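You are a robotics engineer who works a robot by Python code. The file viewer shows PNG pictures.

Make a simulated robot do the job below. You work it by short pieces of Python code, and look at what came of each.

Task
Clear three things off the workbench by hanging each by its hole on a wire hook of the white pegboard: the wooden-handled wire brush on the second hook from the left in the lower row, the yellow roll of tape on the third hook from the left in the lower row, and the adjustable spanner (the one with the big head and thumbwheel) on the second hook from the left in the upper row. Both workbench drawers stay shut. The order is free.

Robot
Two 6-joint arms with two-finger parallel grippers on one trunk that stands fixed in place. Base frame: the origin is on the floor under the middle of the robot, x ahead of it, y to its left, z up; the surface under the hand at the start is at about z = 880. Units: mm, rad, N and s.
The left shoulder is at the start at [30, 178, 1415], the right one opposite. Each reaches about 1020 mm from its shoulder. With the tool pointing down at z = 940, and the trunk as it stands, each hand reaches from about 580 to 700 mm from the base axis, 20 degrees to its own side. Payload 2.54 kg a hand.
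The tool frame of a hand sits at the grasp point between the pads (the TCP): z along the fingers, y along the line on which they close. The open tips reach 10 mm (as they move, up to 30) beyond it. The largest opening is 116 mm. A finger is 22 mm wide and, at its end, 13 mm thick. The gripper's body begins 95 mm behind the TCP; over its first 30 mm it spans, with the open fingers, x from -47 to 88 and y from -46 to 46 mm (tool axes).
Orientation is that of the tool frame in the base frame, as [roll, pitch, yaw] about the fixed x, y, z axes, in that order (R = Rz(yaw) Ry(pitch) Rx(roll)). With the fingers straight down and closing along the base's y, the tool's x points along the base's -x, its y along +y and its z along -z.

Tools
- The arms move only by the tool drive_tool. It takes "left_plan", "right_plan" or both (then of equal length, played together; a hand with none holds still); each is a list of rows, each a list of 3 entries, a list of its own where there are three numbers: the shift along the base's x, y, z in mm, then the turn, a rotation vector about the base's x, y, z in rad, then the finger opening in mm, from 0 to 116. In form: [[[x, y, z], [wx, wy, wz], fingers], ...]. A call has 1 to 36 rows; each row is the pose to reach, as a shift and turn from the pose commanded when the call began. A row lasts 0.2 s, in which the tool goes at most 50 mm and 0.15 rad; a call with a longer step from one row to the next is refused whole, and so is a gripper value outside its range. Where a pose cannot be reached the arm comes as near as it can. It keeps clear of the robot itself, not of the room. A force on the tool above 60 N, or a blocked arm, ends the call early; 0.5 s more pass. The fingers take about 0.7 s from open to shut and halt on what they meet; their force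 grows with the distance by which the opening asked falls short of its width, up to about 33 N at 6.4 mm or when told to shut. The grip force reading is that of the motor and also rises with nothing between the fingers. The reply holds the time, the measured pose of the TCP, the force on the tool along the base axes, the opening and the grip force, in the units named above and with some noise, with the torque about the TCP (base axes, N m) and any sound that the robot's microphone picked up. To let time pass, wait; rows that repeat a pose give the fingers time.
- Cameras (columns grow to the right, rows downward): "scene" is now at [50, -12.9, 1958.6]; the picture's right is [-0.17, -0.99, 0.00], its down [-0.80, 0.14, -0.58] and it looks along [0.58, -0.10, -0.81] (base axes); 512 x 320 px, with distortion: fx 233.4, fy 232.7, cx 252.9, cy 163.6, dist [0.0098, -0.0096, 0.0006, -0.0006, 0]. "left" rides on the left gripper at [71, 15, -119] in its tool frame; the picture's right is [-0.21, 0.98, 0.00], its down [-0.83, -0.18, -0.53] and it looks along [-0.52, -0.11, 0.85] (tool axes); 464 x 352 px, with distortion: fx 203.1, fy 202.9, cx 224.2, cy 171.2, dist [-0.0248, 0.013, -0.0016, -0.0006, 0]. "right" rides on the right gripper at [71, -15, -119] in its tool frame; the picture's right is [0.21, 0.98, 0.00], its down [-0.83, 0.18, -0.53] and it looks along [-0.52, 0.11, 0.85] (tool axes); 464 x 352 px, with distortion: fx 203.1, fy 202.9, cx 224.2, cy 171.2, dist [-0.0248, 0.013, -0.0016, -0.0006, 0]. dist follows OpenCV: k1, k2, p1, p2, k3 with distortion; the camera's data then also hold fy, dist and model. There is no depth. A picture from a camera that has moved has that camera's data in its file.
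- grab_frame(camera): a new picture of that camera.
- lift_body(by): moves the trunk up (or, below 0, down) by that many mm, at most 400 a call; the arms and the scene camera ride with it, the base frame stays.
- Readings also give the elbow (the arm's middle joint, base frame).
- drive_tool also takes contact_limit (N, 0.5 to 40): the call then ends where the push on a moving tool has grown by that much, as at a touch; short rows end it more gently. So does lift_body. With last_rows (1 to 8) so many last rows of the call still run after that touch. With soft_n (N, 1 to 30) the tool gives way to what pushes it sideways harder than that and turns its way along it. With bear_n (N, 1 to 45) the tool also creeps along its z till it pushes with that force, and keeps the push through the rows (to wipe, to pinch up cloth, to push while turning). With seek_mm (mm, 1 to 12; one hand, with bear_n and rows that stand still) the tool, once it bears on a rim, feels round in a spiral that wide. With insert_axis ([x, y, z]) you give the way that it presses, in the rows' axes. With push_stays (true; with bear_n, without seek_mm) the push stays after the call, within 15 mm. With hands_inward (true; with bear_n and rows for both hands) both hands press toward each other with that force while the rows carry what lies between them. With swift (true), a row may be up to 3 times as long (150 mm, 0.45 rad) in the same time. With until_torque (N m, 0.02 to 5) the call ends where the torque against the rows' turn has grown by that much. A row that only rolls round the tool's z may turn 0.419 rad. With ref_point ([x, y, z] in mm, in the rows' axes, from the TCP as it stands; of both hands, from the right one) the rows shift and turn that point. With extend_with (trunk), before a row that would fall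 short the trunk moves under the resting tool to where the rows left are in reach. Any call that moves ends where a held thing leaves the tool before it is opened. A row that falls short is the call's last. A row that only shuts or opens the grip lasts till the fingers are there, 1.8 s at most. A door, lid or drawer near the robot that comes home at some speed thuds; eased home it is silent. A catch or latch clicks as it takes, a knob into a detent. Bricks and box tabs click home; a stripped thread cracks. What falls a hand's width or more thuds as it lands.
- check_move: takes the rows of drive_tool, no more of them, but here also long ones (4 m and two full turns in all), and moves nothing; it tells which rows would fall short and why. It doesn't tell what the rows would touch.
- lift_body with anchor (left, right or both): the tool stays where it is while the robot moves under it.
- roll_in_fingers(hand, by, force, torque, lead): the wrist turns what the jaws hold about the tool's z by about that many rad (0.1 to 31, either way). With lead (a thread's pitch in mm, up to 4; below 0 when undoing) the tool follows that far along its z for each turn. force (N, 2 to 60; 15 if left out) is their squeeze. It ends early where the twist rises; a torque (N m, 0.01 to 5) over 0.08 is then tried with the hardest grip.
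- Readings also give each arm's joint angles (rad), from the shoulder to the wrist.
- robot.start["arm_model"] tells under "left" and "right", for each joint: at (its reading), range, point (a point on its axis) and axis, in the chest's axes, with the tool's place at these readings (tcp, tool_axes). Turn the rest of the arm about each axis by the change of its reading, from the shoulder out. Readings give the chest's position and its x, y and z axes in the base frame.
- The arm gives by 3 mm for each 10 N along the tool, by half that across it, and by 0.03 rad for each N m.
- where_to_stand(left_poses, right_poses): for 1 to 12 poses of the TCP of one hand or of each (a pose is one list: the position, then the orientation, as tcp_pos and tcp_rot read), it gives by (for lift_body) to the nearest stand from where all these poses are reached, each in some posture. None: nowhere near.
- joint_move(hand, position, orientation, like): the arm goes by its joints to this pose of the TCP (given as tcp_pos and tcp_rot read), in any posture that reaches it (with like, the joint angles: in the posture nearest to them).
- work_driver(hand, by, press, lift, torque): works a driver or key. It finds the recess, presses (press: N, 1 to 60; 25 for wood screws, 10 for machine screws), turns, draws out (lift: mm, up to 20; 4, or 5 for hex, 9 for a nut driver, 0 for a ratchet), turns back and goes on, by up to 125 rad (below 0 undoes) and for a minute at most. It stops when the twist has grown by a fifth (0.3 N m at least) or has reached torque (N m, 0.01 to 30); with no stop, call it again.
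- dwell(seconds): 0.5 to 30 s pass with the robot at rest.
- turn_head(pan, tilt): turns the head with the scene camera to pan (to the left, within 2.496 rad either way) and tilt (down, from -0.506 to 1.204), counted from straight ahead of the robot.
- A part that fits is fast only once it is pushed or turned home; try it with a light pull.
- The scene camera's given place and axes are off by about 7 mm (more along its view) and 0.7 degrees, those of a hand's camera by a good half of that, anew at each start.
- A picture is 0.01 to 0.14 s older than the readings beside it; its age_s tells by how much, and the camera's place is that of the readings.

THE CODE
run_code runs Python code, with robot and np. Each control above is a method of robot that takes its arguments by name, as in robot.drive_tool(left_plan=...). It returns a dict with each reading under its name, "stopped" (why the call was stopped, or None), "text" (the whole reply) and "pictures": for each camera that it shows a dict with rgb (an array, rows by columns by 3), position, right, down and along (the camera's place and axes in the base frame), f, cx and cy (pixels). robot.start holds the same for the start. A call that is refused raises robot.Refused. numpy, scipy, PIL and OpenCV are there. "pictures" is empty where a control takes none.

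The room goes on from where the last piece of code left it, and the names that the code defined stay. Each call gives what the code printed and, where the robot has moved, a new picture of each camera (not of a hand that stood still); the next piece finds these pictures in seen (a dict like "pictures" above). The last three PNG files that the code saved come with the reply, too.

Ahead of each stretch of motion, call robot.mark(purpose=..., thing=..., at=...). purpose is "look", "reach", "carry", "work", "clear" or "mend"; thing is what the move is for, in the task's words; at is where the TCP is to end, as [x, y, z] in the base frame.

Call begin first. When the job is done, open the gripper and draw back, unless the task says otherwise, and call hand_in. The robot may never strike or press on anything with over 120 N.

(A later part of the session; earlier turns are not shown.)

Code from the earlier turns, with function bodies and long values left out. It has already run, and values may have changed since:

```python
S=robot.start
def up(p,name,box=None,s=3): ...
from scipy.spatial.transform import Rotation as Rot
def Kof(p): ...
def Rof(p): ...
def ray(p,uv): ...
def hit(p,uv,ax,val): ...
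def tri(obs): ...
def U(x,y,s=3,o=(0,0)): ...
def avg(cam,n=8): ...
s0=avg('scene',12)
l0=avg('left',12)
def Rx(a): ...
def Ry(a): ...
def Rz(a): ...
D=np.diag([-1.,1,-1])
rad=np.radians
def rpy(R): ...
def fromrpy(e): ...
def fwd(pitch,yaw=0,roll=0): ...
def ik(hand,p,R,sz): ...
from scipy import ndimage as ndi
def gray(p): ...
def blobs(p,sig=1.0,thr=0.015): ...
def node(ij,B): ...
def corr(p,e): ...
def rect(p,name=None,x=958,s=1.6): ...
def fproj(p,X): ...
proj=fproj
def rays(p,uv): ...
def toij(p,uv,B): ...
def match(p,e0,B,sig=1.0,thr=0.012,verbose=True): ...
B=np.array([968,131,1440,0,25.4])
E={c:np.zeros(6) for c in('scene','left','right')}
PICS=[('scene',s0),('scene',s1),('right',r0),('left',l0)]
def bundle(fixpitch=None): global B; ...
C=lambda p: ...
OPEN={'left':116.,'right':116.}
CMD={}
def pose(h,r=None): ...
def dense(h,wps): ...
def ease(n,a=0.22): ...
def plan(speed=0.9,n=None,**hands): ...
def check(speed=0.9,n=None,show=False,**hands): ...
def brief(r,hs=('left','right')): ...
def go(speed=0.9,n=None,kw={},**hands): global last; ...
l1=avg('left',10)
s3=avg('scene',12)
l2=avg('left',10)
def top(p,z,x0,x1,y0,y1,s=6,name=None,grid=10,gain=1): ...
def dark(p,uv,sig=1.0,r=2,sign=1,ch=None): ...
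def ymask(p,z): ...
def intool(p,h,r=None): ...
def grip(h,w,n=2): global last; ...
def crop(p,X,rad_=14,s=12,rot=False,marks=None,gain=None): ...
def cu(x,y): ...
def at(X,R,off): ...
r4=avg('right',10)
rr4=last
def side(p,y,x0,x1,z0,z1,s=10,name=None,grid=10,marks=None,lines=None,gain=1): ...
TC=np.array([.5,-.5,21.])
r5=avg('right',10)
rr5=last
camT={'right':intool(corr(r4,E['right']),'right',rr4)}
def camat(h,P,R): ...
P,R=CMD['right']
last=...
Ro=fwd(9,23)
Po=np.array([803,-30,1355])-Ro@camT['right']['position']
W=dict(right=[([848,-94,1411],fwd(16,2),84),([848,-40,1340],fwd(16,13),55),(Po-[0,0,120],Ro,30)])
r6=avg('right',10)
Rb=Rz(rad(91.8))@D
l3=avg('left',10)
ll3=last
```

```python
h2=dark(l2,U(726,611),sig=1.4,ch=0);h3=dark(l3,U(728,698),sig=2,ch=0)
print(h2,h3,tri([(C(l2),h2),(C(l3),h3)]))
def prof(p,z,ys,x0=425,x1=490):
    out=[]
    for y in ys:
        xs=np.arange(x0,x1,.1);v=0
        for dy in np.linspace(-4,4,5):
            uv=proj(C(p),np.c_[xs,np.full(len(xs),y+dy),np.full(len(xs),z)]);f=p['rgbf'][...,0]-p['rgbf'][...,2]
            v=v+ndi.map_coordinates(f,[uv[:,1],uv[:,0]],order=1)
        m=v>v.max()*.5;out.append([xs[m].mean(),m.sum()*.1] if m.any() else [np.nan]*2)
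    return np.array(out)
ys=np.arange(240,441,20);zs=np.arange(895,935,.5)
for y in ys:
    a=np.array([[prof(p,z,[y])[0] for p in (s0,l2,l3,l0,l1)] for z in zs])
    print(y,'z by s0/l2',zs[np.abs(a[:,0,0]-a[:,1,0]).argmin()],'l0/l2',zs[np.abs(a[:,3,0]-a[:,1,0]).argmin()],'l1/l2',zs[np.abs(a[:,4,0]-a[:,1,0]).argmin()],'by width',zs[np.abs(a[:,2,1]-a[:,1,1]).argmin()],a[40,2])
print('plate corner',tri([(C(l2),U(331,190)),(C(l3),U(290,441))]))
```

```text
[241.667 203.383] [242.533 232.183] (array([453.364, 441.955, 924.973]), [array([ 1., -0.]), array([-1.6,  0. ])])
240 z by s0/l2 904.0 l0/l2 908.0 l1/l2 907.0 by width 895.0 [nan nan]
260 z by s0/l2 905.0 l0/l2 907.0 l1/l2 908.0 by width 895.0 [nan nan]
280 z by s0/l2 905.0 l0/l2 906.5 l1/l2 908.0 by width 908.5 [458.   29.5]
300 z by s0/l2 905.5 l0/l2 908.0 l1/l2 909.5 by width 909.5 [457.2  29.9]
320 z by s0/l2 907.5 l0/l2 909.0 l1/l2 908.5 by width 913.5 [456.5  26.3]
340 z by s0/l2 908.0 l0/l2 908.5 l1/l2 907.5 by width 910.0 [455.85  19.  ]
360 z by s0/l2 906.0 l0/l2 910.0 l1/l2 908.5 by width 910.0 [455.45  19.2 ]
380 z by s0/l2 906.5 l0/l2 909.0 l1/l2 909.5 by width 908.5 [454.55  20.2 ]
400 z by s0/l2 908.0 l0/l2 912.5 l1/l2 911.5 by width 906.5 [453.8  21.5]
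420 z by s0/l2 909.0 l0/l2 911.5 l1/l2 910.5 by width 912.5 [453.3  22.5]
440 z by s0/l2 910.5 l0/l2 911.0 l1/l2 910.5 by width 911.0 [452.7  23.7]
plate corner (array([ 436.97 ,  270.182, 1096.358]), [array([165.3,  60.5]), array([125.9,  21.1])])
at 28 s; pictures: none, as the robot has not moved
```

```python
P,R=CMD['left'];F0=np.array(last['left_contact_force']);T0=np.array(last['left_ft_torque'])
last=robot.drive_tool(left_plan=[[[0,0,-3],[0,0,0],38],[[0,0,-6],[0,0,0],32],[[0,0,-7],[0,0,0],26],[[0,0,-7],[0,0,0],0],[[0,0,-7],[0,0,0],0]]);OPEN['left']=0.;CMD['left']=(P+[0,0,-7],R);brief(last,['left'])
l4=avg('left',10);ll4=last;l4['e']=E['left'];camT['left']=intool(C(l4),'left',ll4)
h4=dark(l4,h3+[0,5],sig=2,ch=0,r=6);print(h4,[hit(camT['left'],h4,2,z) for z in (0,5,10)],tri([(C(l2),h2),(C(l4),h4)]))
up(l4,'a.png')
```

```text
t 29.3 stopped None chest [5.6, 0.2, 1213.5]
left [456.0, 367.9, 921.5] [3.141, 0.002, -1.535] F [-1.1, 0.8, -0.5] T [-0.01, 0.01, -0.01] w 19.9 g 33.2 q [0.419, 0.752, 0.0, 2.763, -0.002, 1.569, 1.187]
  ! left joints allow a turn about the tool's z of: [4.189, -1.745]
[245.033 237.433] [array([-78.176,   0.11 ,   0.   ]), array([-84.255,  -0.441,   5.   ]), array([-90.333,  -0.991,  10.   ])] (array([453.804, 441.51 , 925.311]), [array([ 0.7, -0.1]), array([-1.1,  0.1])])
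at 29 s; pictures: scene, left, a.png
```

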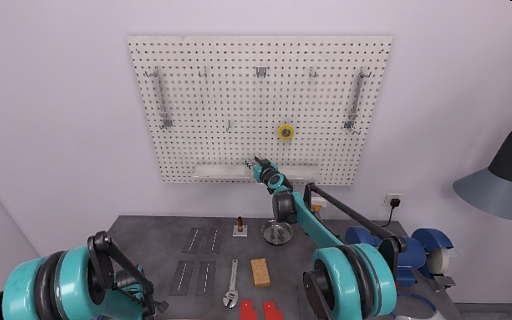

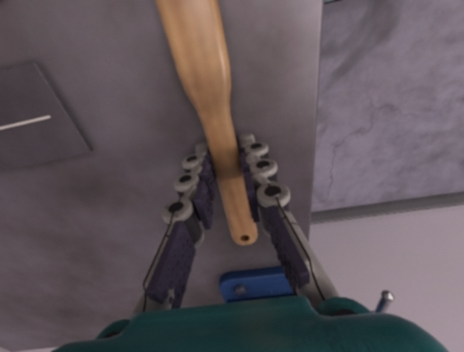

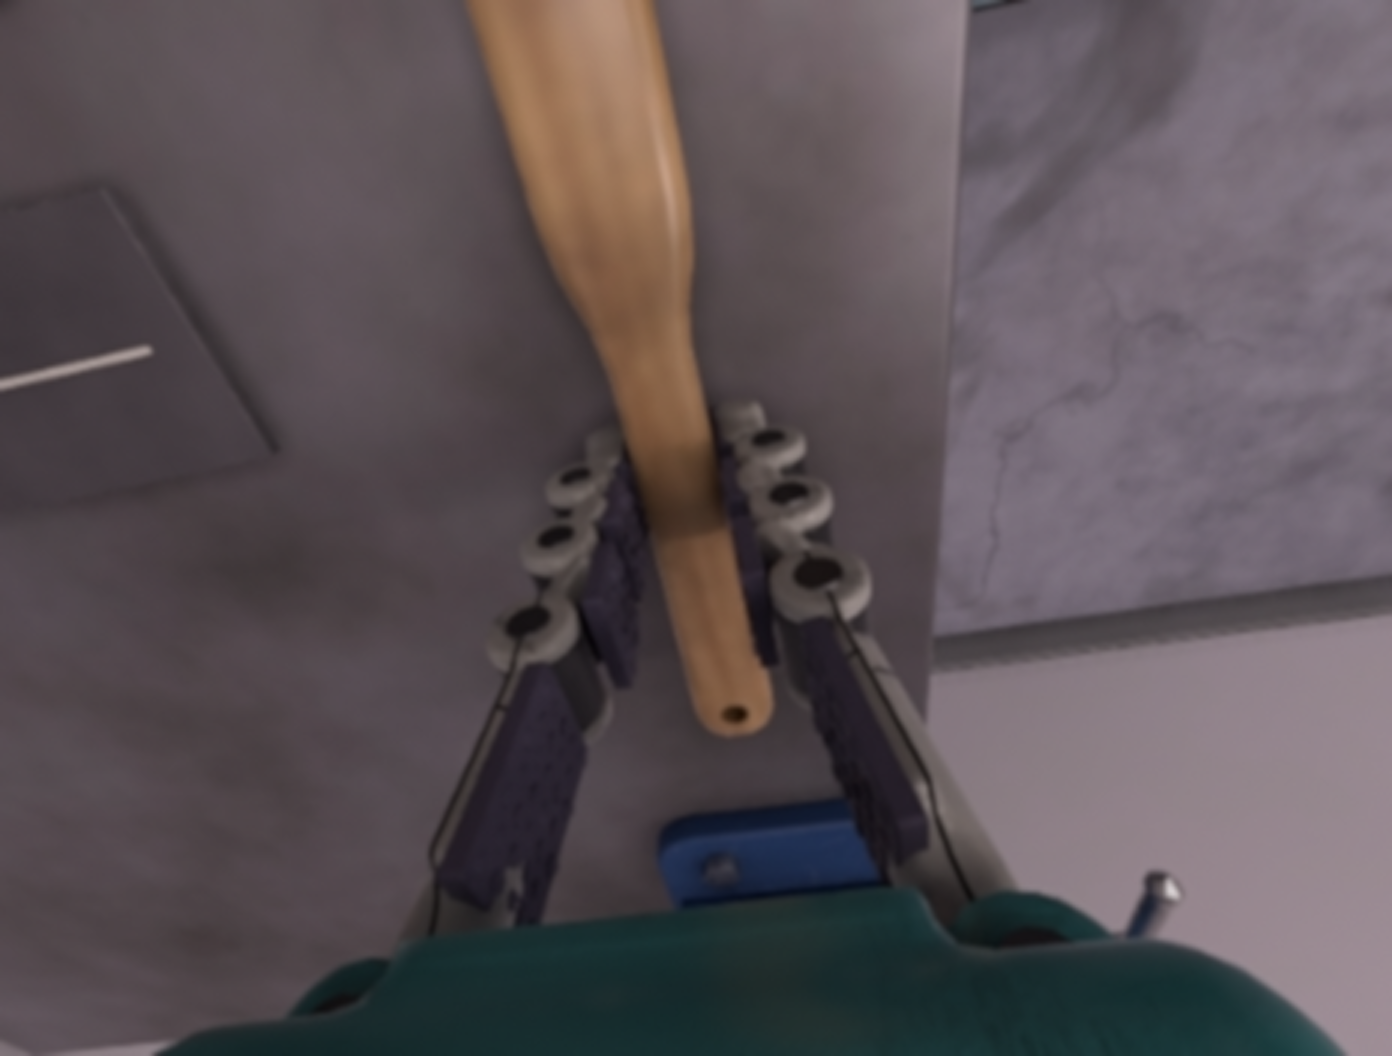

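```python
HB=np.array([-77,0,8.]);yL=B[1];TIP=np.array([891.5,yL,1441]);dT=np.array([-np.cos(rad(65)),0,np.sin(rad(65))])
robot.mark(purpose='carry',thing='wooden-handled wire brush',at=at([925,yL,1421],fwd(8),HB).tolist())
z0=last['chest position'][2];last=robot.lift_body(by=125);brief(last)
for h in OPEN: CMD[h]=(CMD[h][0]+[0,0,125],CMD[h][1]);print(CMD[h][0])
l5=avg('left',6);print(dark(l5,h4,sig=2,ch=0,r=6),h4)
R1=fwd(63)
W=dict(left=[([600,260,1270],fwd(80,40),0),(at(TIP+32*dT,R1,HB),R1,0)])
check(**W,show=True,speed=.75)
```

```text
t 31.4 stopped None chest [5.4, 1.8, 1338.5]
left [455.6, 367.8, 1044.1] [3.141, 0.004, -1.535] F [-0.2, -0.3, -1.7] T [0.08, -0.01, 0.0] w 19.9 g 33.2 q [0.419, 0.754, 0.0, 2.766, -0.003, 1.567, 1.187]
right [915.4, 32.8, 1409.7] [-3.115, 1.412, -2.718] F [0.2, 0.2, 0.4] T [0.0, 0.02, 0.0] w 32.0 g 0.1 q [-0.176, 0.843, 0.0, 1.957, 0.958, 0.267, -0.979]
[ 457.  368. 1046.]
[ 915.653   34.49  1409.285]
[244.833 237.383] [245.033 237.433]
rows 21 every row is in reach
left [ 458.  367. 1049.] [  0.414   0.761   2.75   -0.002   1.57    1.175 371.237]
left [ 462.  363. 1058.] [  0.401   0.738   2.724  -0.006   1.568   1.151 371.959]
left [ 469.  357. 1073.] [  0.381   0.701   2.681  -0.013   1.563   1.113 373.739]
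left [ 480.  349. 1093.] [  0.351   0.652   2.618  -0.024   1.555   1.059 377.593]
left [ 493.  338. 1119.] [  0.314   0.596   2.538  -0.036   1.543   0.992 384.58 ]
left [ 509.  325. 1146.] [  0.274   0.545   2.45   -0.048   1.528   0.921 394.693]
left [ 526.  313. 1173.] [  0.236   0.503   2.363  -0.06    1.51    0.852 407.157]
left [ 545.  299. 1201.] [  0.197   0.471   2.273  -0.072   1.489   0.782 422.563]
left [ 565.  285. 1227.] [  0.16    0.449   2.186  -0.083   1.467   0.714 439.958]
left [ 587.  269. 1254.] [  0.122   0.439   2.096  -0.093   1.442   0.644 460.075]
left [ 609.  254. 1280.] [  0.088   0.44    2.011  -0.102   1.416   0.579 481.119]
left [ 631.  239. 1304.] [  0.058   0.45    1.93   -0.107   1.386   0.515 502.353]
left [ 655.  223. 1328.] [  0.031   0.468   1.851  -0.108   1.349   0.45  524.16 ]
left [ 680.  207. 1350.] [  0.007   0.495   1.774  -0.104   1.309   0.386 545.927]
left [ 706.  191. 1372.] [ -0.014   0.531   1.695  -0.096   1.266   0.32  568.221]
left [ 733.  175. 1392.] [ -0.032   0.577   1.616  -0.085   1.222   0.255 590.432]
left [ 758.  159. 1411.] [ -0.047   0.632   1.536  -0.07    1.178   0.192 611.905]
left [ 779.  147. 1425.] [ -0.058   0.687   1.465  -0.056   1.143   0.142 629.326]
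left [ 794.  138. 1435.] [ -0.065   0.734   1.408  -0.045   1.119   0.106 641.793]
left [ 803.  133. 1441.] [ -0.069   0.766   1.371  -0.038   1.105   0.085 649.093]
left [ 806.  131. 1442.] [ -0.07    0.775   1.361  -0.036   1.101   0.079 651.095]
at 31 s; pictures: scene, right, left
```

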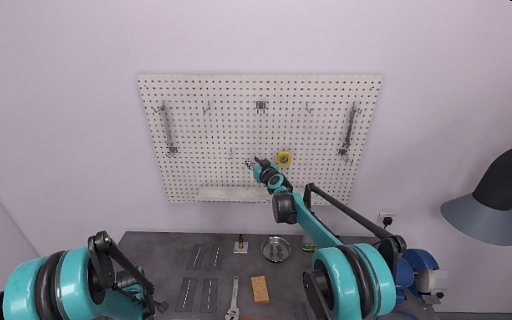

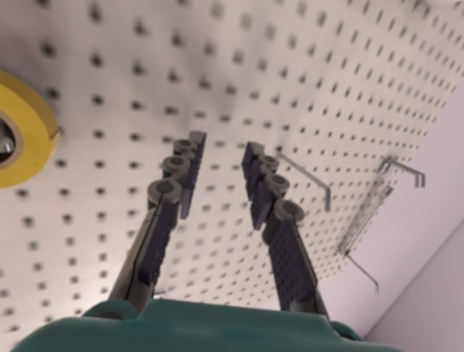

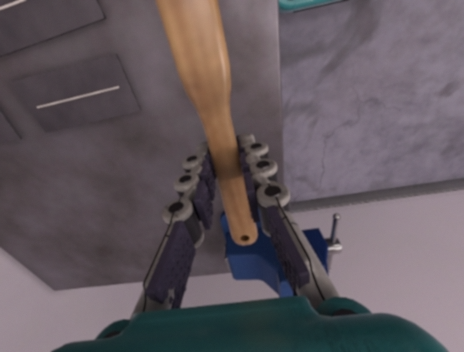

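```python
r7=avg('right',14);match(r7,E['right'],B,sig=2.2);PICS.append(('right',r7))
s5=avg('scene',10);match(s5,E['scene'],B);PICS.append(('scene',s5))
W=dict(left=[([600,260,1290],fwd(80,40),0),(at(TIP+30*dT,R1,HB),R1,0)])
go(**W,speed=.75)
l6=avg('left',12);ll6=last;r8=avg('right',14);s6=avg('scene',10)
match(l6,E['left'],B,sig=1.8);PICS.append(('left',l6));bundle(True);match(r8,r7['e'],B,sig=2.2);match(s6,s5['e'],B)
up(l6['rgb'][::-1,::-1],'a.png');up(r8['rgb'][::-1,::-1],'b.png',(0,50,240,230),6);side(C(r8),B[1],840,930,1410,1500,name='c.png')
```

```text
n 183 off [-0.099 -0.063] rms 0.4 e [-1.507  1.281 -2.53 ] [-0.21  -0.291  0.223]
n 655 off [ 0.001 -0.017] rms 0.17 e [-1.052  0.412  7.022] [ 0.065 -0.078  0.119]
t 36.3 stopped None chest [6.9, 0.7, 1337.3]
left [805.3, 130.3, 1439.7] [-3.138, 0.474, -3.138] F [0.0, -0.9, 0.2] T [0.01, -0.07, 0.03] w 19.9 g 33.5 q [-0.073, 0.735, 0.0, 1.386, -0.035, 1.093, 0.084]
  ! left joints allow a turn about the tool's z of: [2.967, -2.793]
n 196 off [0.104 0.005] rms 0.4 e [-4.859  3.058 -3.562] [-0.029 -0.033 -0.032]
B [ 975.614  133.845 1439.722    0.001   25.4  ] sd [0.434 0.913 0.336 0.001 0.001]
scene [-2.867  0.553  7.151] [ 0.073 -0.12   0.09 ] sd [1.019 0.693 0.46 ] [0.042 0.044 0.036]
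left [-1.948  2.78  -3.423] [-0.037  0.084 -0.05 ] sd [0.914 0.598 0.487] [0.045 0.043 0.041]
right [-0.294  0.631  0.16 ] [-0.171 -0.18   0.259] sd [0.896 0.333 0.44 ] [0.029 0.034 0.025]
   scene [ 0.001  0.143 -0.353] [-0.016  0.009 -0.   ]
   scene [ 0.002 -0.044  0.134] [-0.     0.001 -0.005]
   right [0.132 0.204 0.254] [-0.059 -0.013 -0.056]
   left [0.129 0.191 0.15 ] [-0.053  0.062  0.034]
   scene [-0.021 -0.011  0.128] [ 0.005 -0.01   0.004]
   right [-0.021 -0.145 -0.261] [ 0.016 -0.024 -0.026]
   left [ 0.276 -0.133 -0.003] [ 0.04   0.026 -0.037]
   right [-0.276  0.049  0.397] [ 0.08   0.034 -0.019]
   right [-0.308  0.055 -0.359] [0.072 0.053 0.038]
   right [-0.088 -0.653  1.074] [-0.042 -0.033  0.088]
   right [ 0.552  0.507 -1.103] [-0.076 -0.028 -0.01 ]
   scene [-0.011 -0.083  0.122] [ 0.014 -0.002  0.003]
   left [-0.459  0.019 -0.189] [ 0.011 -0.083  0.   ]
n 182 off [0.043 0.078] rms 0.41 e [ 1.143 -0.623  0.977] [-0.193 -0.256  0.292]
n 527 off [-0.007  0.004] rms 0.17 e [-3.133  0.353  7.534] [ 0.074 -0.117  0.096]
at 36 s; pictures: scene, left, a.png, b.png, c.png
```

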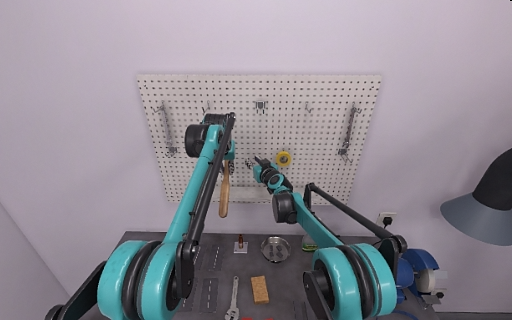

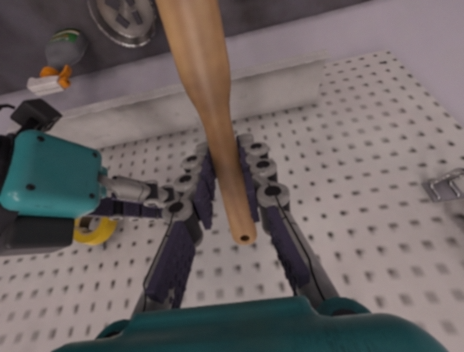

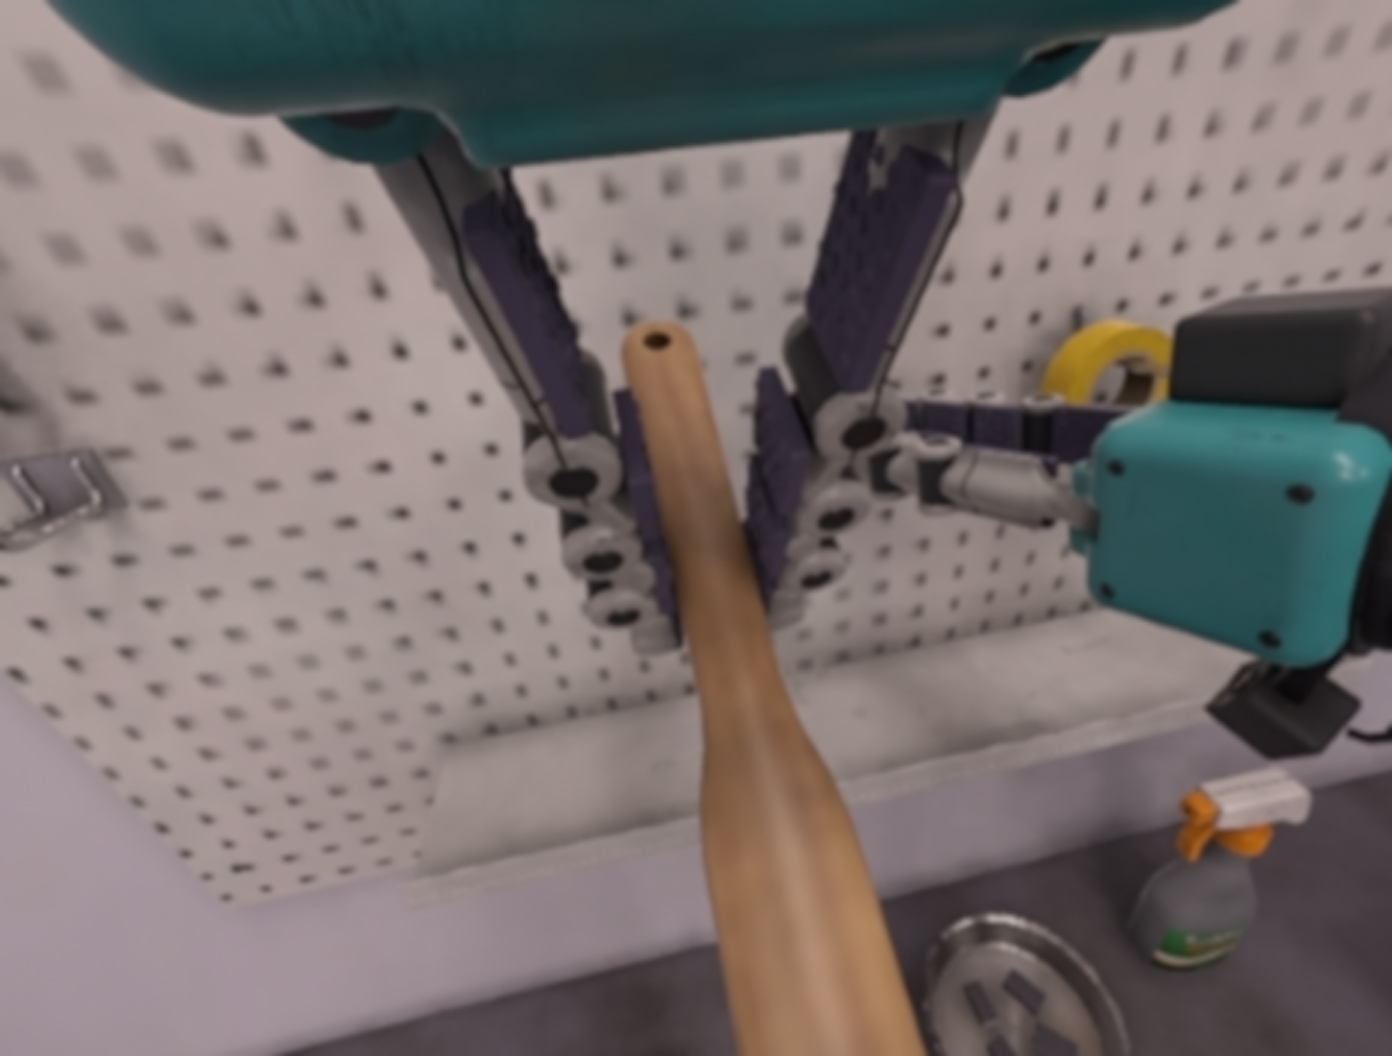

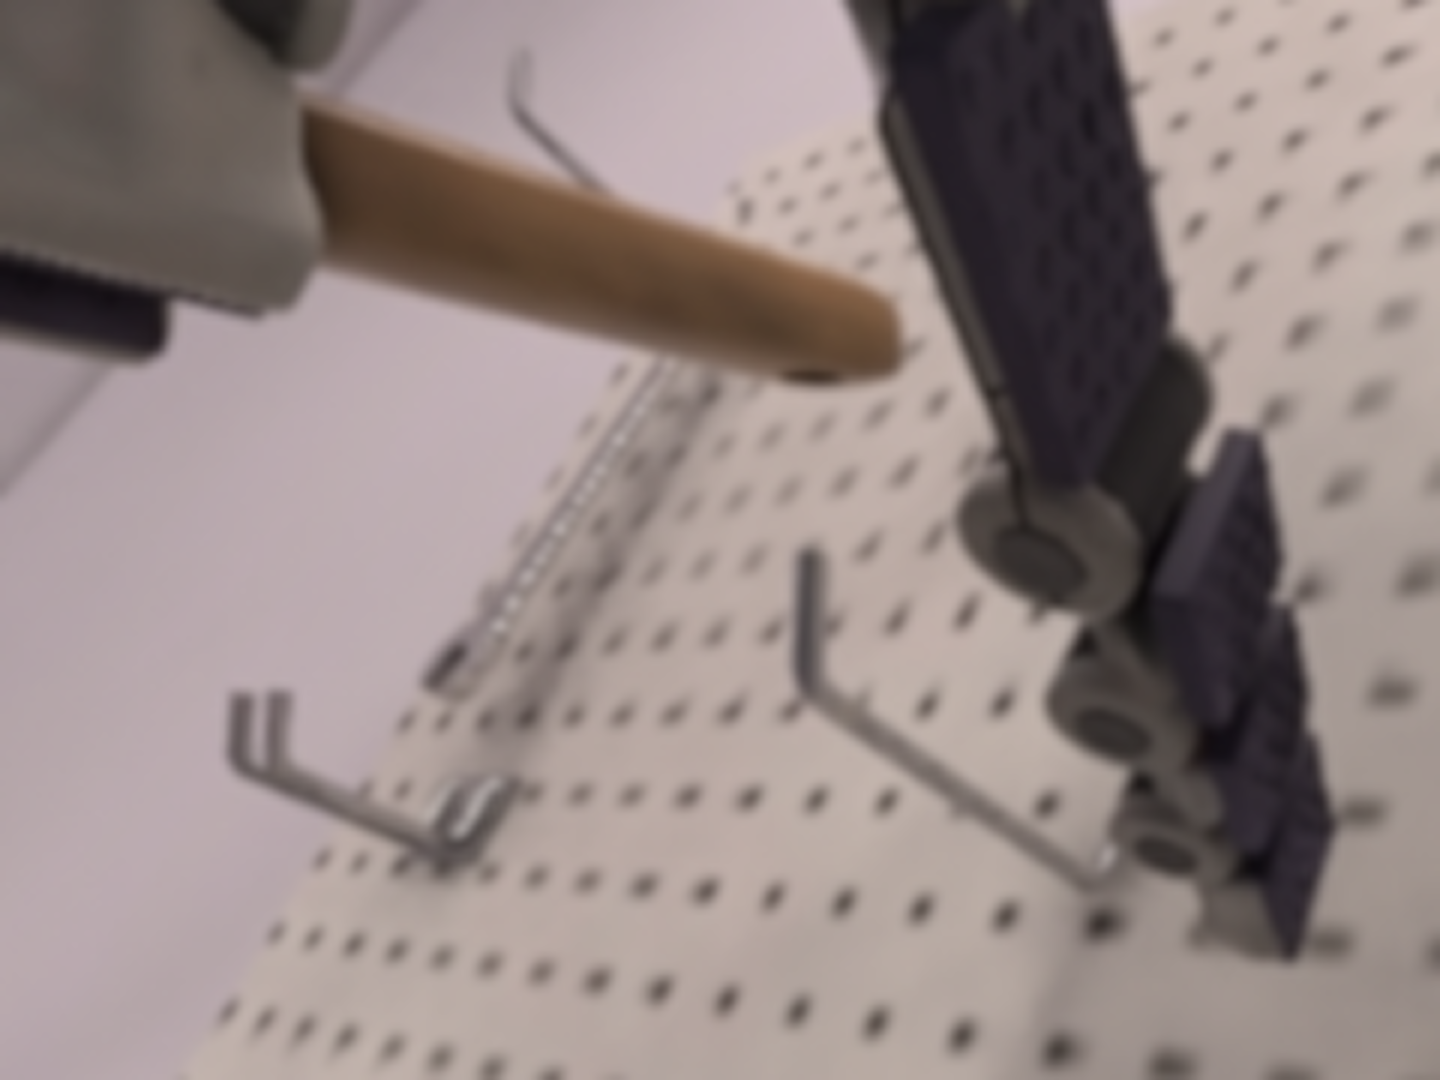

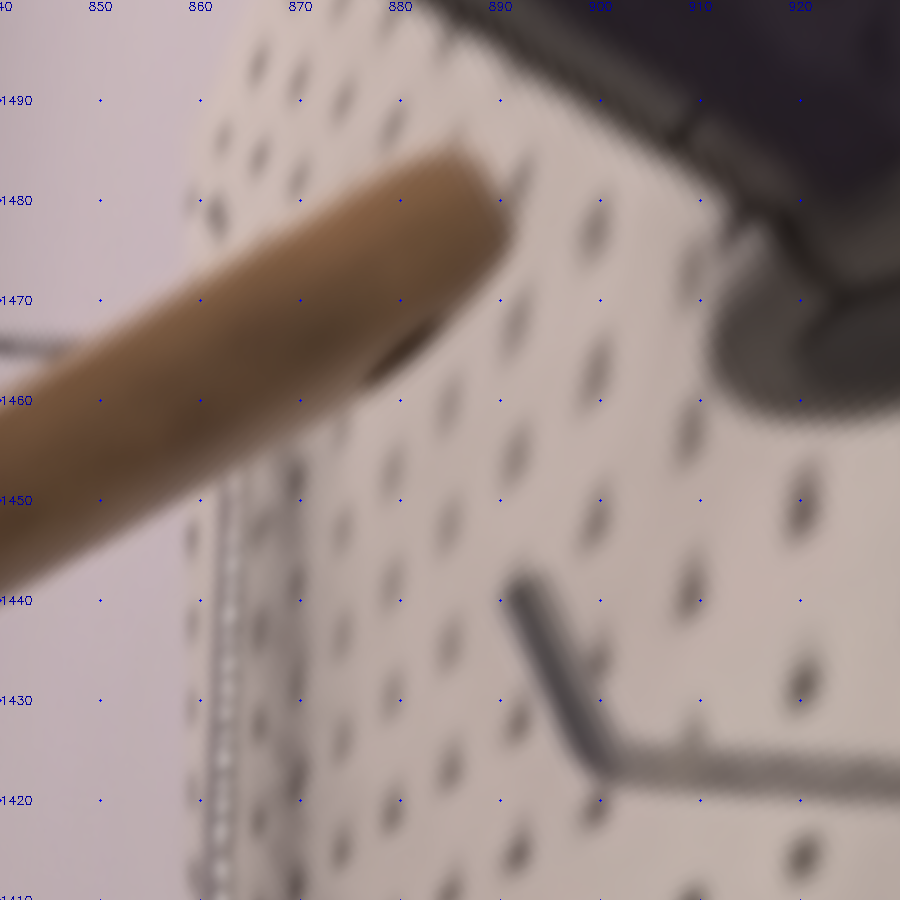

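```python
yL=B[1];l6b=dict(l6);match(l6b,l6['e'],B,sig=1.8)
h6=dark(l6,h4,sig=2,ch=0,r=4);print(h6)
for p in (l6,l6b): print(C(p)['position'],[hit(C(p),h6,0,x) for x in (872,875,878)])
def meanpose(h,p):
    R=Rof(p)@Rof(camN[h]).T;return p['position']-R@camN[h]['position'],R
camN={'left':intool(l6,'left',ll6),'right':intool(r4,'right',rr4)}
for h,p,rr in (('left',l6,ll6),('left',l4,ll4),('left',l3,ll3),('left',l0,S),('right',r4,rr4),('right',r5,rr5)):
    q=intool(p,h,rr);print(h,q['position'],q['along'],q['right']); 
    if h in rr['pictures']: q=intool(rr['pictures'][h],h,rr);print('   same reply',q['position'],q['along'],q['right'])
print([robot.grab_frame(camera='left')['pictures']['left']['position'] for i in range(4)])
print(robot.grab_frame(camera='left').keys())
print(CMD['left'][0],pose('left')[0])
side(C(r8),yL,865,915,1415,1490,s=14,name='a.png',grid=5,gain=1.3)
q=camT['left'];q['rgbf']=l6['rgbf'];top(q,0,-100,-60,-20,20,s=16,name='b.png',grid=5,gain=1.3)
```

```text
n 196 off [0.002 0.001] rms 0.4 e [-2.455  2.857 -3.694] [-0.024  0.007 -0.056]
[244.133 237.783]
[ 686.246  144.358 1515.41 ] [array([ 872.   ,  130.94 , 1475.601]), array([ 875.   ,  130.723, 1474.958]), array([ 878.   ,  130.506, 1474.315])]
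[ 686.196  144.311 1515.496] [array([ 872.   ,  130.912, 1475.672]), array([ 875.   ,  130.695, 1475.029]), array([ 878.   ,  130.479, 1474.386])]
left [  71.231   16.499 -117.187] [-0.523 -0.113  0.845] [-0.213  0.977 -0.002]
left [  69.938   15.992 -118.631] [-0.52  -0.114  0.846] [-0.216  0.976 -0.001]
left [  70.138   16.228 -117.763] [-0.522 -0.111  0.846] [-0.214  0.977 -0.003]
left [  72.26    16.782 -116.118] [-0.521 -0.115  0.846] [-0.213  0.977  0.002]
   same reply [  72.26    16.782 -116.118] [-0.521 -0.115  0.846] [-0.213  0.977  0.002]
right [  69.129  -14.504 -119.423] [-0.522  0.113  0.845] [0.214 0.977 0.001]
right [  69.588  -14.308 -120.788] [-0.524  0.114  0.844] [0.214 0.977 0.001]
[array([ 688.4,  146.8, 1511.4]), array([ 688.4,  146.8, 1511.4]), array([ 688.4,  146.8, 1511.4]), array([ 688.4,  146.8, 1511.4])]
dict_keys(['stopped', 'text', 'taken', 'pictures'])
[ 806.582  131.206 1440.36 ] [ 805.3  130.3 1439.7]
at 36 s; pictures: a.png, b.png
```

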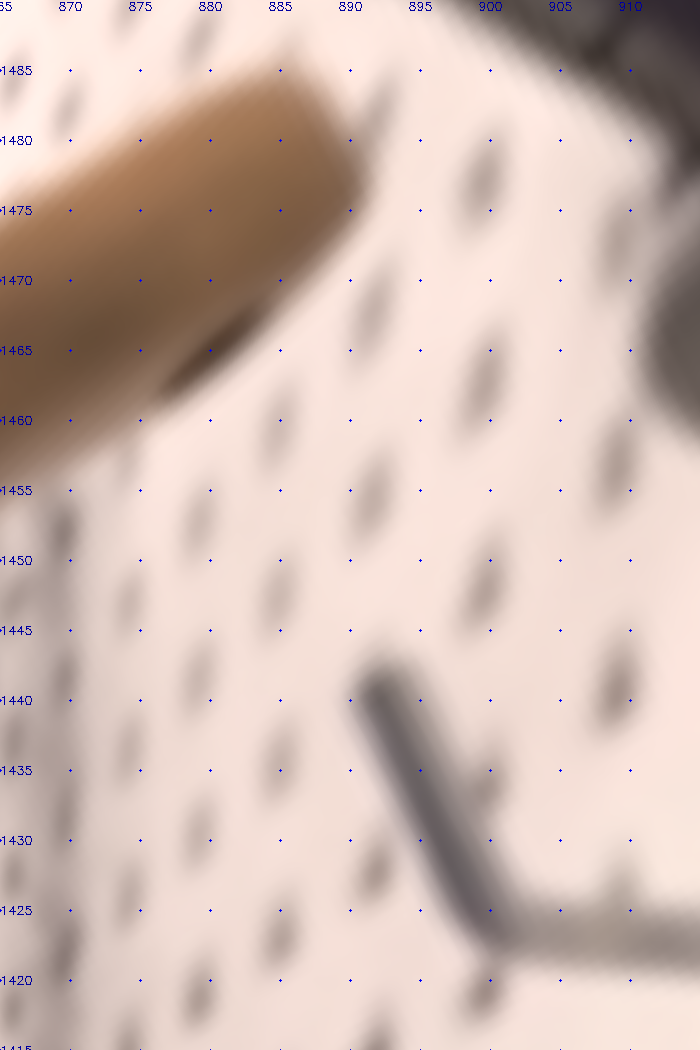

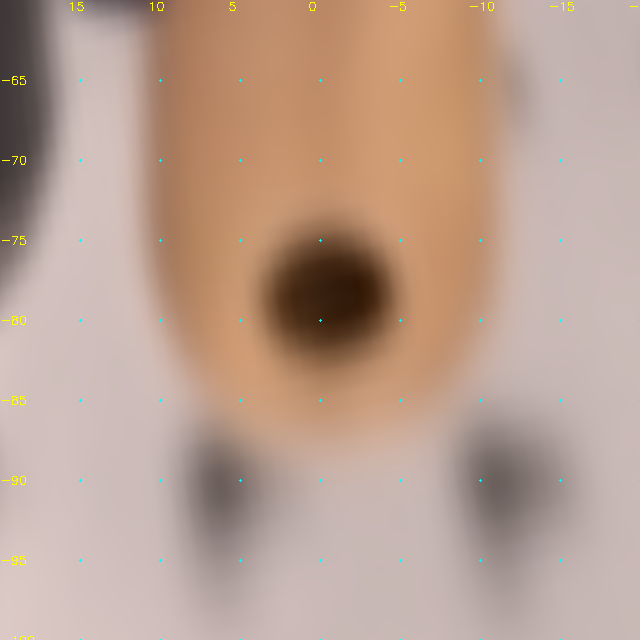

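```python
HB=np.array([-76,.3,6.]);KINK=np.array([900.5,yL,1423.7]);TIP=KINK+20.6*dT
off=np.array([.6,.5,0])
R1=fwd(65)
go(left=[(at(TIP+9.5*dT+off,R1,HB),R1,0)],n=6)
def look(hub,y,box,name='a.png',s=14,sigl=1.8,showleft=False):
    global lp,rp
    lp=avg('left',8);rp=avg('right',10);match(lp,E['left'],B,sig=sigl);match(rp,E['right'],B,sig=2.2)
    P,R=pose('left');Hm=P+R@hub;print('hole by arm',Hm,'cmd',CMD['left'][0]+CMD['left'][1]@hub,'pitch',np.degrees(np.arcsin(-R[2,2])))
    c=C(lp);Hv=c['position']+Rof(c)@HC;print('hole by left cam',Hv,'hole px',dark(lp,hpx,sig=2,ch=0,r=4),'ref',hpx)
    side(C(rp),y,*box,s=s,name=name,grid=5,gain=1.3,marks=[Hv+R[:,2]*a for a in (-TH/2,0,TH/2)])
    if showleft:
        u,v=(463-hpx[0],351-hpx[1]);up(lp['rgb'][::-1,::-1],'b.png',(int(u)-50,int(v)-45,int(u)+50,int(v)+45),8)
    return Hv
c=C(l6b);HC=(np.array([875.7,130.8,1468.8])-c['position'])@Rof(c);hpx=h6;TH=13
Hv=look(HB,yL,(865,925,1410,1475),showleft=True);print('target',TIP+9.5*dT)
```

```text
t 38.0 stopped None chest [6.9, 0.8, 1337.3]
left [815.9, 133.8, 1425.7] [3.14, 0.437, -3.141] F [-0.6, -0.1, -1.3] T [-0.03, -0.06, 0.01] w 19.9 g 32.6 q [-0.068, 0.817, 0.0, 1.356, -0.035, 1.131, 0.079]
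  ! left joints allow a turn about the tool's z of: [2.967, -2.793]
n 167 off [-0.04   0.053] rms 0.37 e [-1.267  1.123 -3.41 ] [-0.082  0.114  0.014]
n 179 off [-0.014  0.041] rms 0.42 e [ 1.14  -0.666  0.914] [-0.2   -0.256  0.293]
hole by arm [ 887.297  134.152 1452.429] cmd [ 888.379  134.345 1450.98 ] pitch 64.96158879034428
hole by left cam [ 887.077  134.029 1450.995] hole px [244.233 237.833] ref [244.133 237.783]
target [ 887.779  133.845 1450.98 ]
at 38 s; pictures: scene, left, a.png, b.png
```

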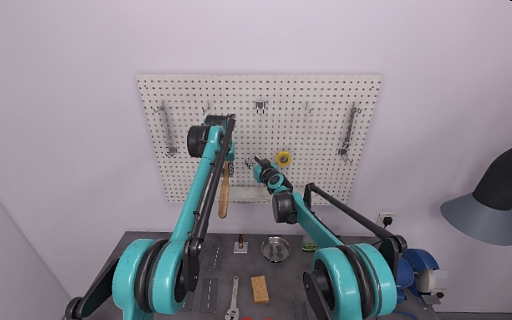

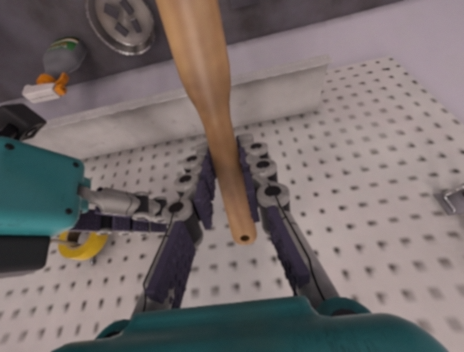

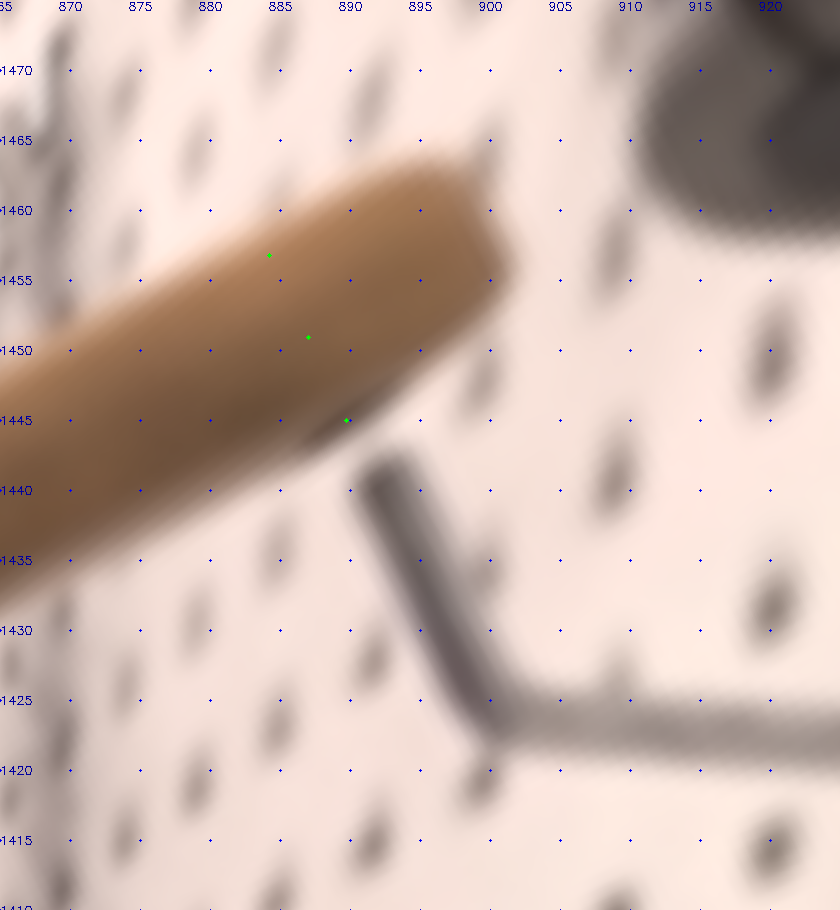

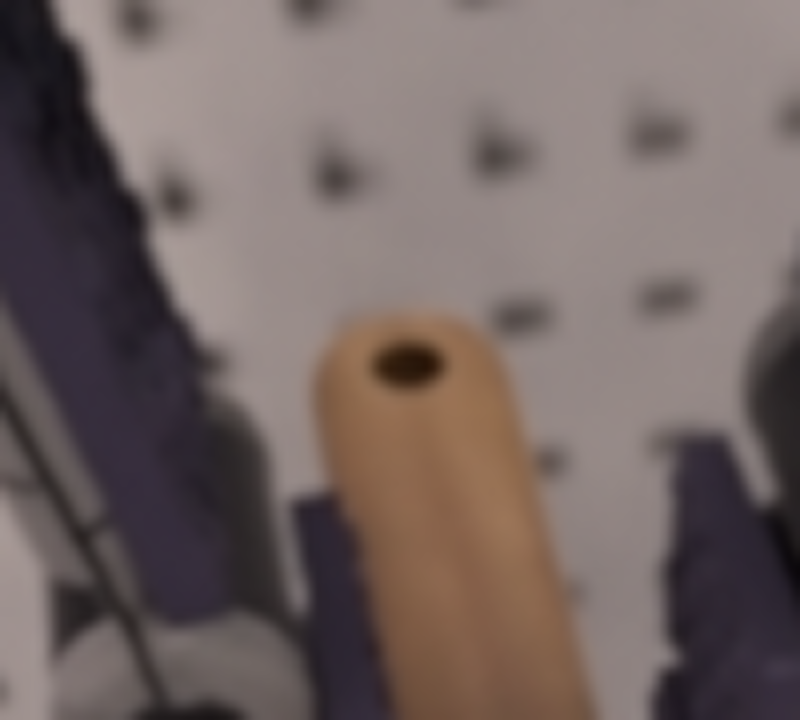

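```python
off=np.array([.9,.4,0])
go(left=[(at(KINK+9*dT+off,fwd(62),HB),fwd(62),0)],n=10,kw=dict(contact_limit=3))
Hv=look(HB,yL,(865,925,1405,1470),showleft=True);print('target',KINK+9*dT)
def kinkpath(Dh,t,d=3.7,a1=65,a2=4.5):
    # for each place s of the bend along the hole's axis: best pitch, hole centre from the bend, play
    out=[]
    for s in np.arange(8,-8.1,-1):
        best=None
        for a in np.arange(a2,a1+.01,.25):
            u=np.linspace(-t/2,t/2,53);b1,b2=rad(a1-a),rad(a-a2)
            upv=np.maximum((s-u)*np.tan(b1)+d/2/np.cos(b1),(u-s)*np.tan(b2)+d/2/np.cos(b2));lo=np.maximum(np.maximum((s-u)*np.tan(b1)-d/2/np.cos(b1),(u-s)*np.tan(b2)-d/2/np.cos(b2)),-d/2)
            pl=Dh-(upv.max()-lo.min())
            if best is None or pl>best[0]: best=(pl,a,(upv.max()+lo.min())/2)
        pl,a,c=best;R=fwd(a);v=-s*R[:,2]-c*R[:,0];out.append([s,a,v[0],v[2],pl])
    return np.array(out)
print(kinkpath(8,12.5))
```

```text
t 40.2 stopped None chest [6.9, 0.7, 1337.3]
left [825.6, 135.4, 1402.0] [3.141, 0.485, -3.14] F [0.1, 0.5, -1.1] T [0.02, -0.08, -0.01] w 19.9 g 33.1 q [-0.066, 0.796, 0.0, 1.461, -0.038, 1.082, 0.079]
  ! left joints allow a turn about the tool's z of: [2.967, -2.793]
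n 162 off [-0.025  0.007] rms 0.37 e [-1.621  2.051 -2.52 ] [-0.119  0.167 -0.008]
n 175 off [-0.01   0.042] rms 0.41 e [ 1.095 -0.662  0.963] [-0.198 -0.25   0.291]
hole by arm [ 895.632  135.815 1432.124] cmd [ 897.596  134.245 1431.857] pitch 62.21152784210756
hole by left cam [ 896.554  134.651 1431.515] hole px [244.533 237.733] ref [244.133 237.783]
target [ 896.696  133.845 1431.857]
[[ 8.    65.    -3.381  7.25   4.3  ]
 [ 7.    63.    -2.959  6.349  3.858]
 [ 6.    57.75  -2.535  5.495  2.723]
 [ 5.    53.25  -2.038  4.719  1.919]
 [ 4.    49.25  -1.48   4.005  1.315]
 [ 3.    45.5   -0.881  3.341  0.874]
 [ 2.    41.75  -0.258  2.715  0.592]
 [ 1.    38.25   0.417  2.144  0.417]
 [ 0.    34.75   1.122  1.617  0.363]
 [-1.    31.25   1.862  1.141  0.417]
 [-2.    27.75   2.633  0.71   0.592]
 [-3.    24.     3.437  0.345  0.874]
 [-4.    20.25   4.269  0.016  1.315]
 [-5.    16.25   5.133 -0.256  1.919]
 [-6.    11.75   6.035 -0.45   2.723]
 [-7.     6.5    6.983 -0.548  3.858]
 [-8.     4.5    7.975 -0.628  4.3  ]]
at 40 s; pictures: scene, left, a.png, b.png
```

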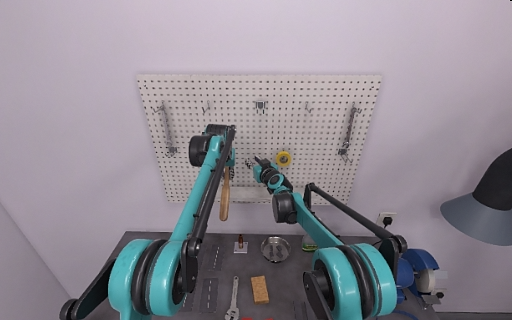

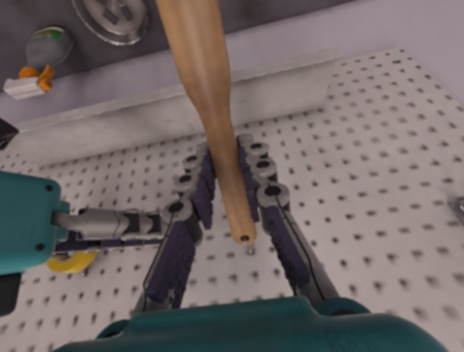

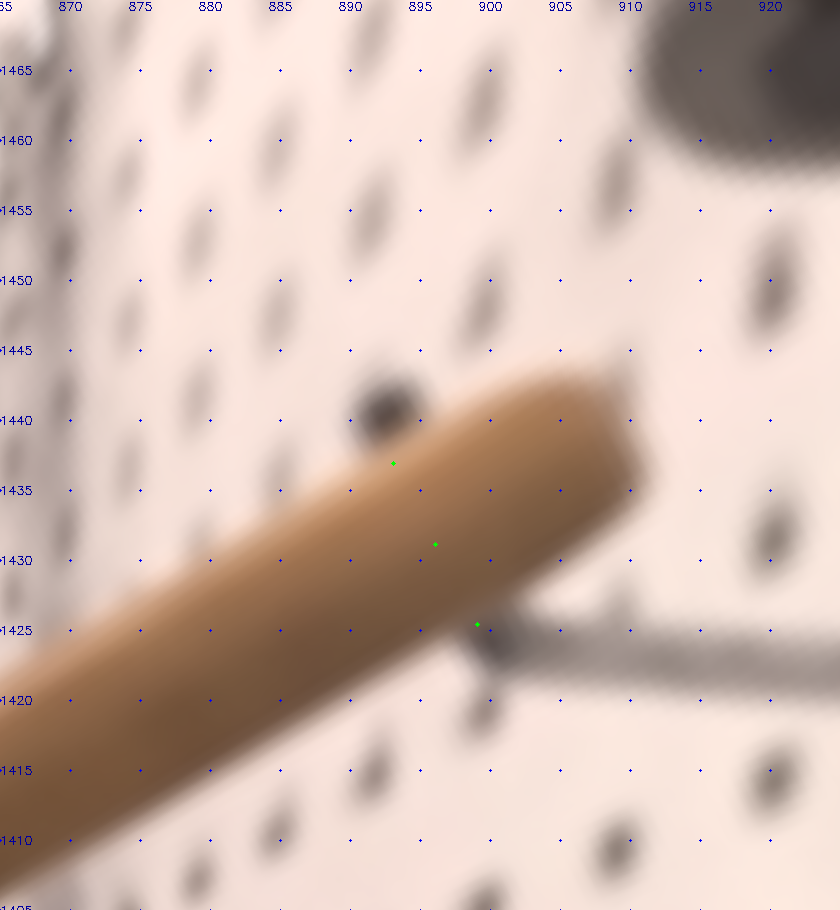

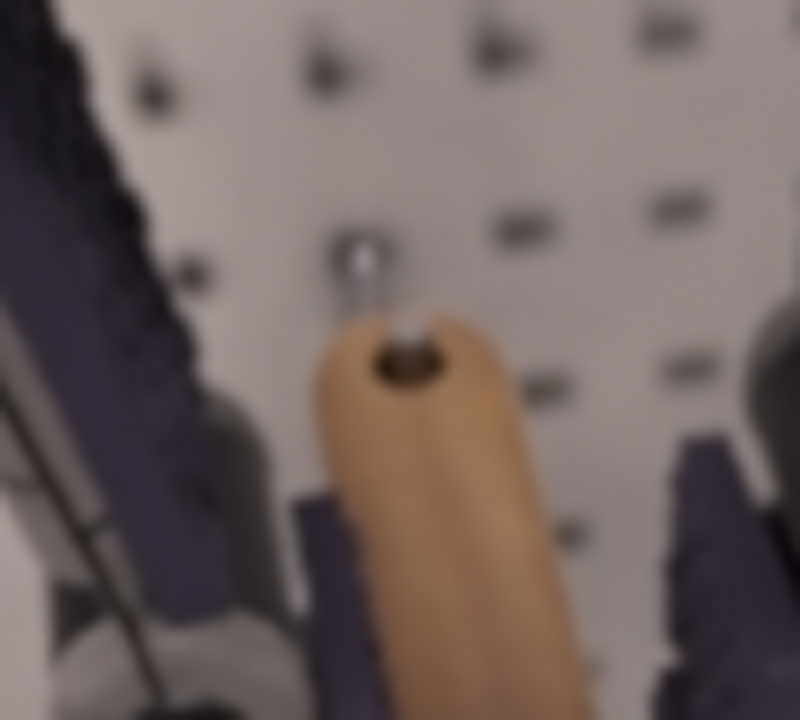

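```python
KP=kinkpath(8,12.5)
def kp(a,KP_=None):
    K=KP if KP_ is None else KP_
    return np.array([np.interp(-a,-K[:,1],K[:,2]),0,np.interp(-a,-K[:,1],K[:,3])])
def run(poses,lim=5,still=3,h='left'):
    global last
    p0,R0=CMD[h];rows=[[(p-p0).tolist(),Rot.from_matrix(R@R0.T).as_rotvec().tolist(),OPEN[h]] for p,R in poses];rows+=[rows[-1]]*still
    last=robot.drive_tool(**{h+'_plan':rows},**({'contact_limit':lim} if lim else {}))
    CMD[h]=pose(h) if last['stopped'] else poses[-1];brief(last,[h])
    P,R=pose(h);print('contact force in tool axes',(np.array(last[h+'_contact_force'])+[0,0,WT])@R)
WT=1.2
off0=off.copy();off=np.array([.9,0,.3])
As=np.linspace(62,44,9)[1:]
run([(at(KINK+kp(a)+off+fwd(a)[:,2]*l,fwd(a),HB),fwd(a)) for a,l in zip(As,[-1.2,-.4,0,.2,.4,.5,.5,.5])])
Hv=look(HB,yL,(870,930,1395,1460));print('target',KINK+kp(44))
```

```text
t 42.5 stopped None chest [6.6, 0.7, 1337.3]
left [843.7, 133.4, 1376.9] [-3.14, 0.8, -3.139] F [-0.6, -0.3, -0.5] T [0.0, -0.04, 0.01] w 19.9 g 32.8 q [-0.073, 0.648, 0.0, 1.785, -0.079, 0.77, 0.108]
  ! left joints allow a turn about the tool's z of: [2.967, -2.793]
contact force in tool axes [-0.084 -0.3   -0.918]
n 181 off [-0.058  0.024] rms 0.41 e [-0.865  1.543 -1.603] [-0.108  0.144 -0.094]
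n 152 off [-0.015  0.05 ] rms 0.42 e [ 1.143 -0.769  0.964] [-0.202 -0.262  0.294]
hole by arm [ 900.953  133.839 1427.238] cmd [ 901.128  133.845 1426.743] pitch 44.16330581465591
hole by left cam [ 900.712  133.704 1426.743] hole px [244.183 238.333] ref [244.133 237.783]
target [ 899.869  133.845 1426.79 ]
at 43 s; pictures: scene, left, a.png
```

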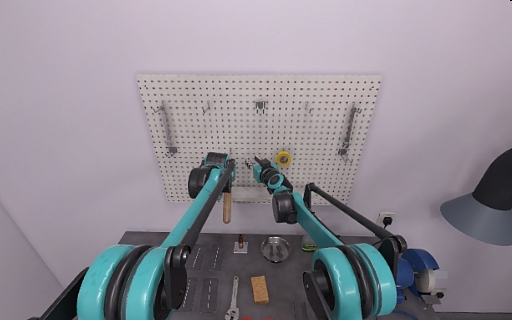

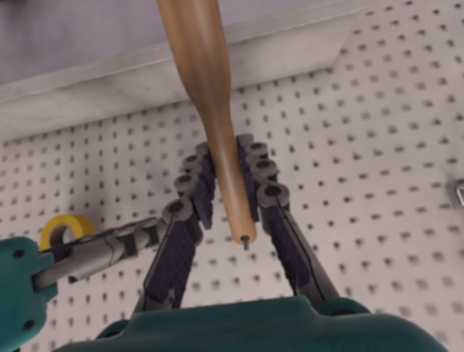

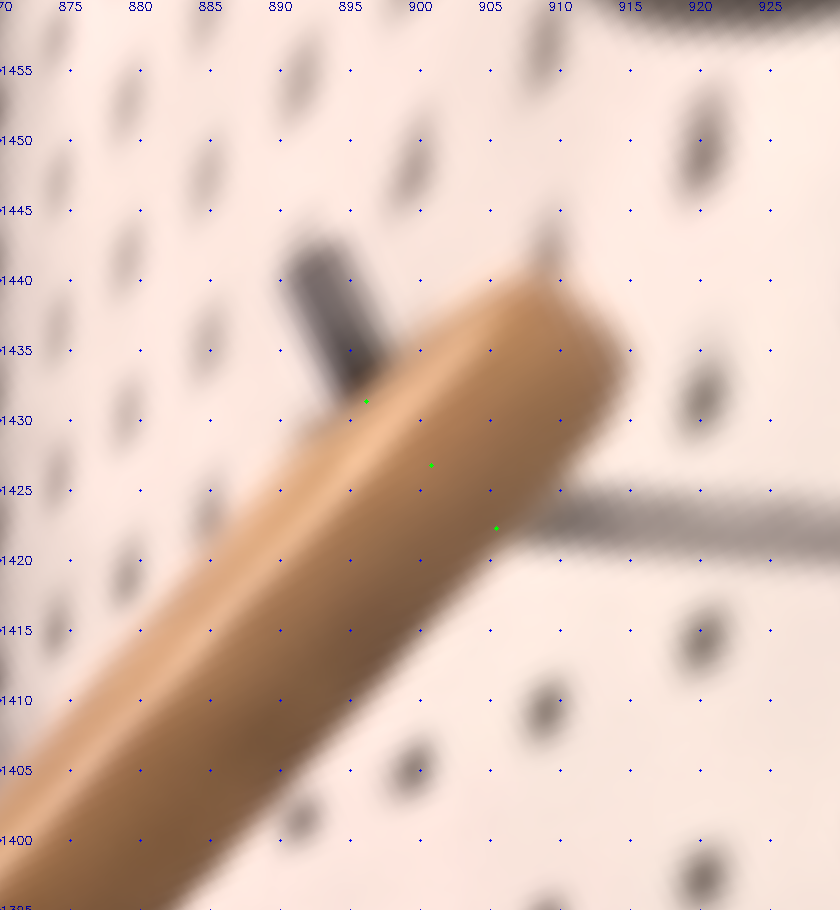

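```python
l7=lp;r9=rp
ims=[side(C(p),y,820,990,1130,1290,s=4,grid=20) for p,y in ((r6,100),(r6,200),(r4,100))]
up(r6['rgb'][::-1,::-1],'a.png');up(l7['rgb'][::-1,::-1],'b.png');up(s3,'c.png',(180,150,330,195),9)
def F(x,y,s=3): u=U(x,y,s);return (463-u[0],351-u[1])
def xz(p,uv):
    o,d=ray(C(p),uv);return 'cam %.0f %.0f  z at x=975: %.1f, 925: %.1f, 875: %.1f'%(o[0],o[2],*[o[2]+d[2]*(x-o[0])/d[0] for x in (975,925,875)])
for uv in ((700,745),(700,868),(700,935)): print('r6',xz(r6,F(*uv)))
for uv in ((560,715),(560,838),(560,865)): print('l6',xz(l6,F(*uv)))
for v in (164,177,180): print('s3',xz(s3,(256,v)))
```

```text
r6 cam 801 1237  z at x=975: 1252.0, 925: 1247.7, 875: 1243.5
r6 cam 801 1237  z at x=975: 1219.7, 925: 1224.7, 875: 1229.8
r6 cam 801 1237  z at x=975: 1204.3, 925: 1213.7, 875: 1223.2
l6 cam 686 1515  z at x=975: 1236.7, 925: 1285.0, 875: 1333.2
l6 cam 686 1515  z at x=975: 1118.6, 925: 1187.3, 875: 1256.0
l6 cam 686 1515  z at x=975: 1087.7, 925: 1161.7, 875: 1235.8
s3 cam 78 1789  z at x=975: 1233.8, 925: 1264.7, 875: 1295.7
s3 cam 78 1789  z at x=975: 1162.0, 925: 1196.9, 875: 1231.9
s3 cam 78 1789  z at x=975: 1144.7, 925: 1180.6, 875: 1216.5
at 43 s; pictures: a.png, b.png, c.png
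```

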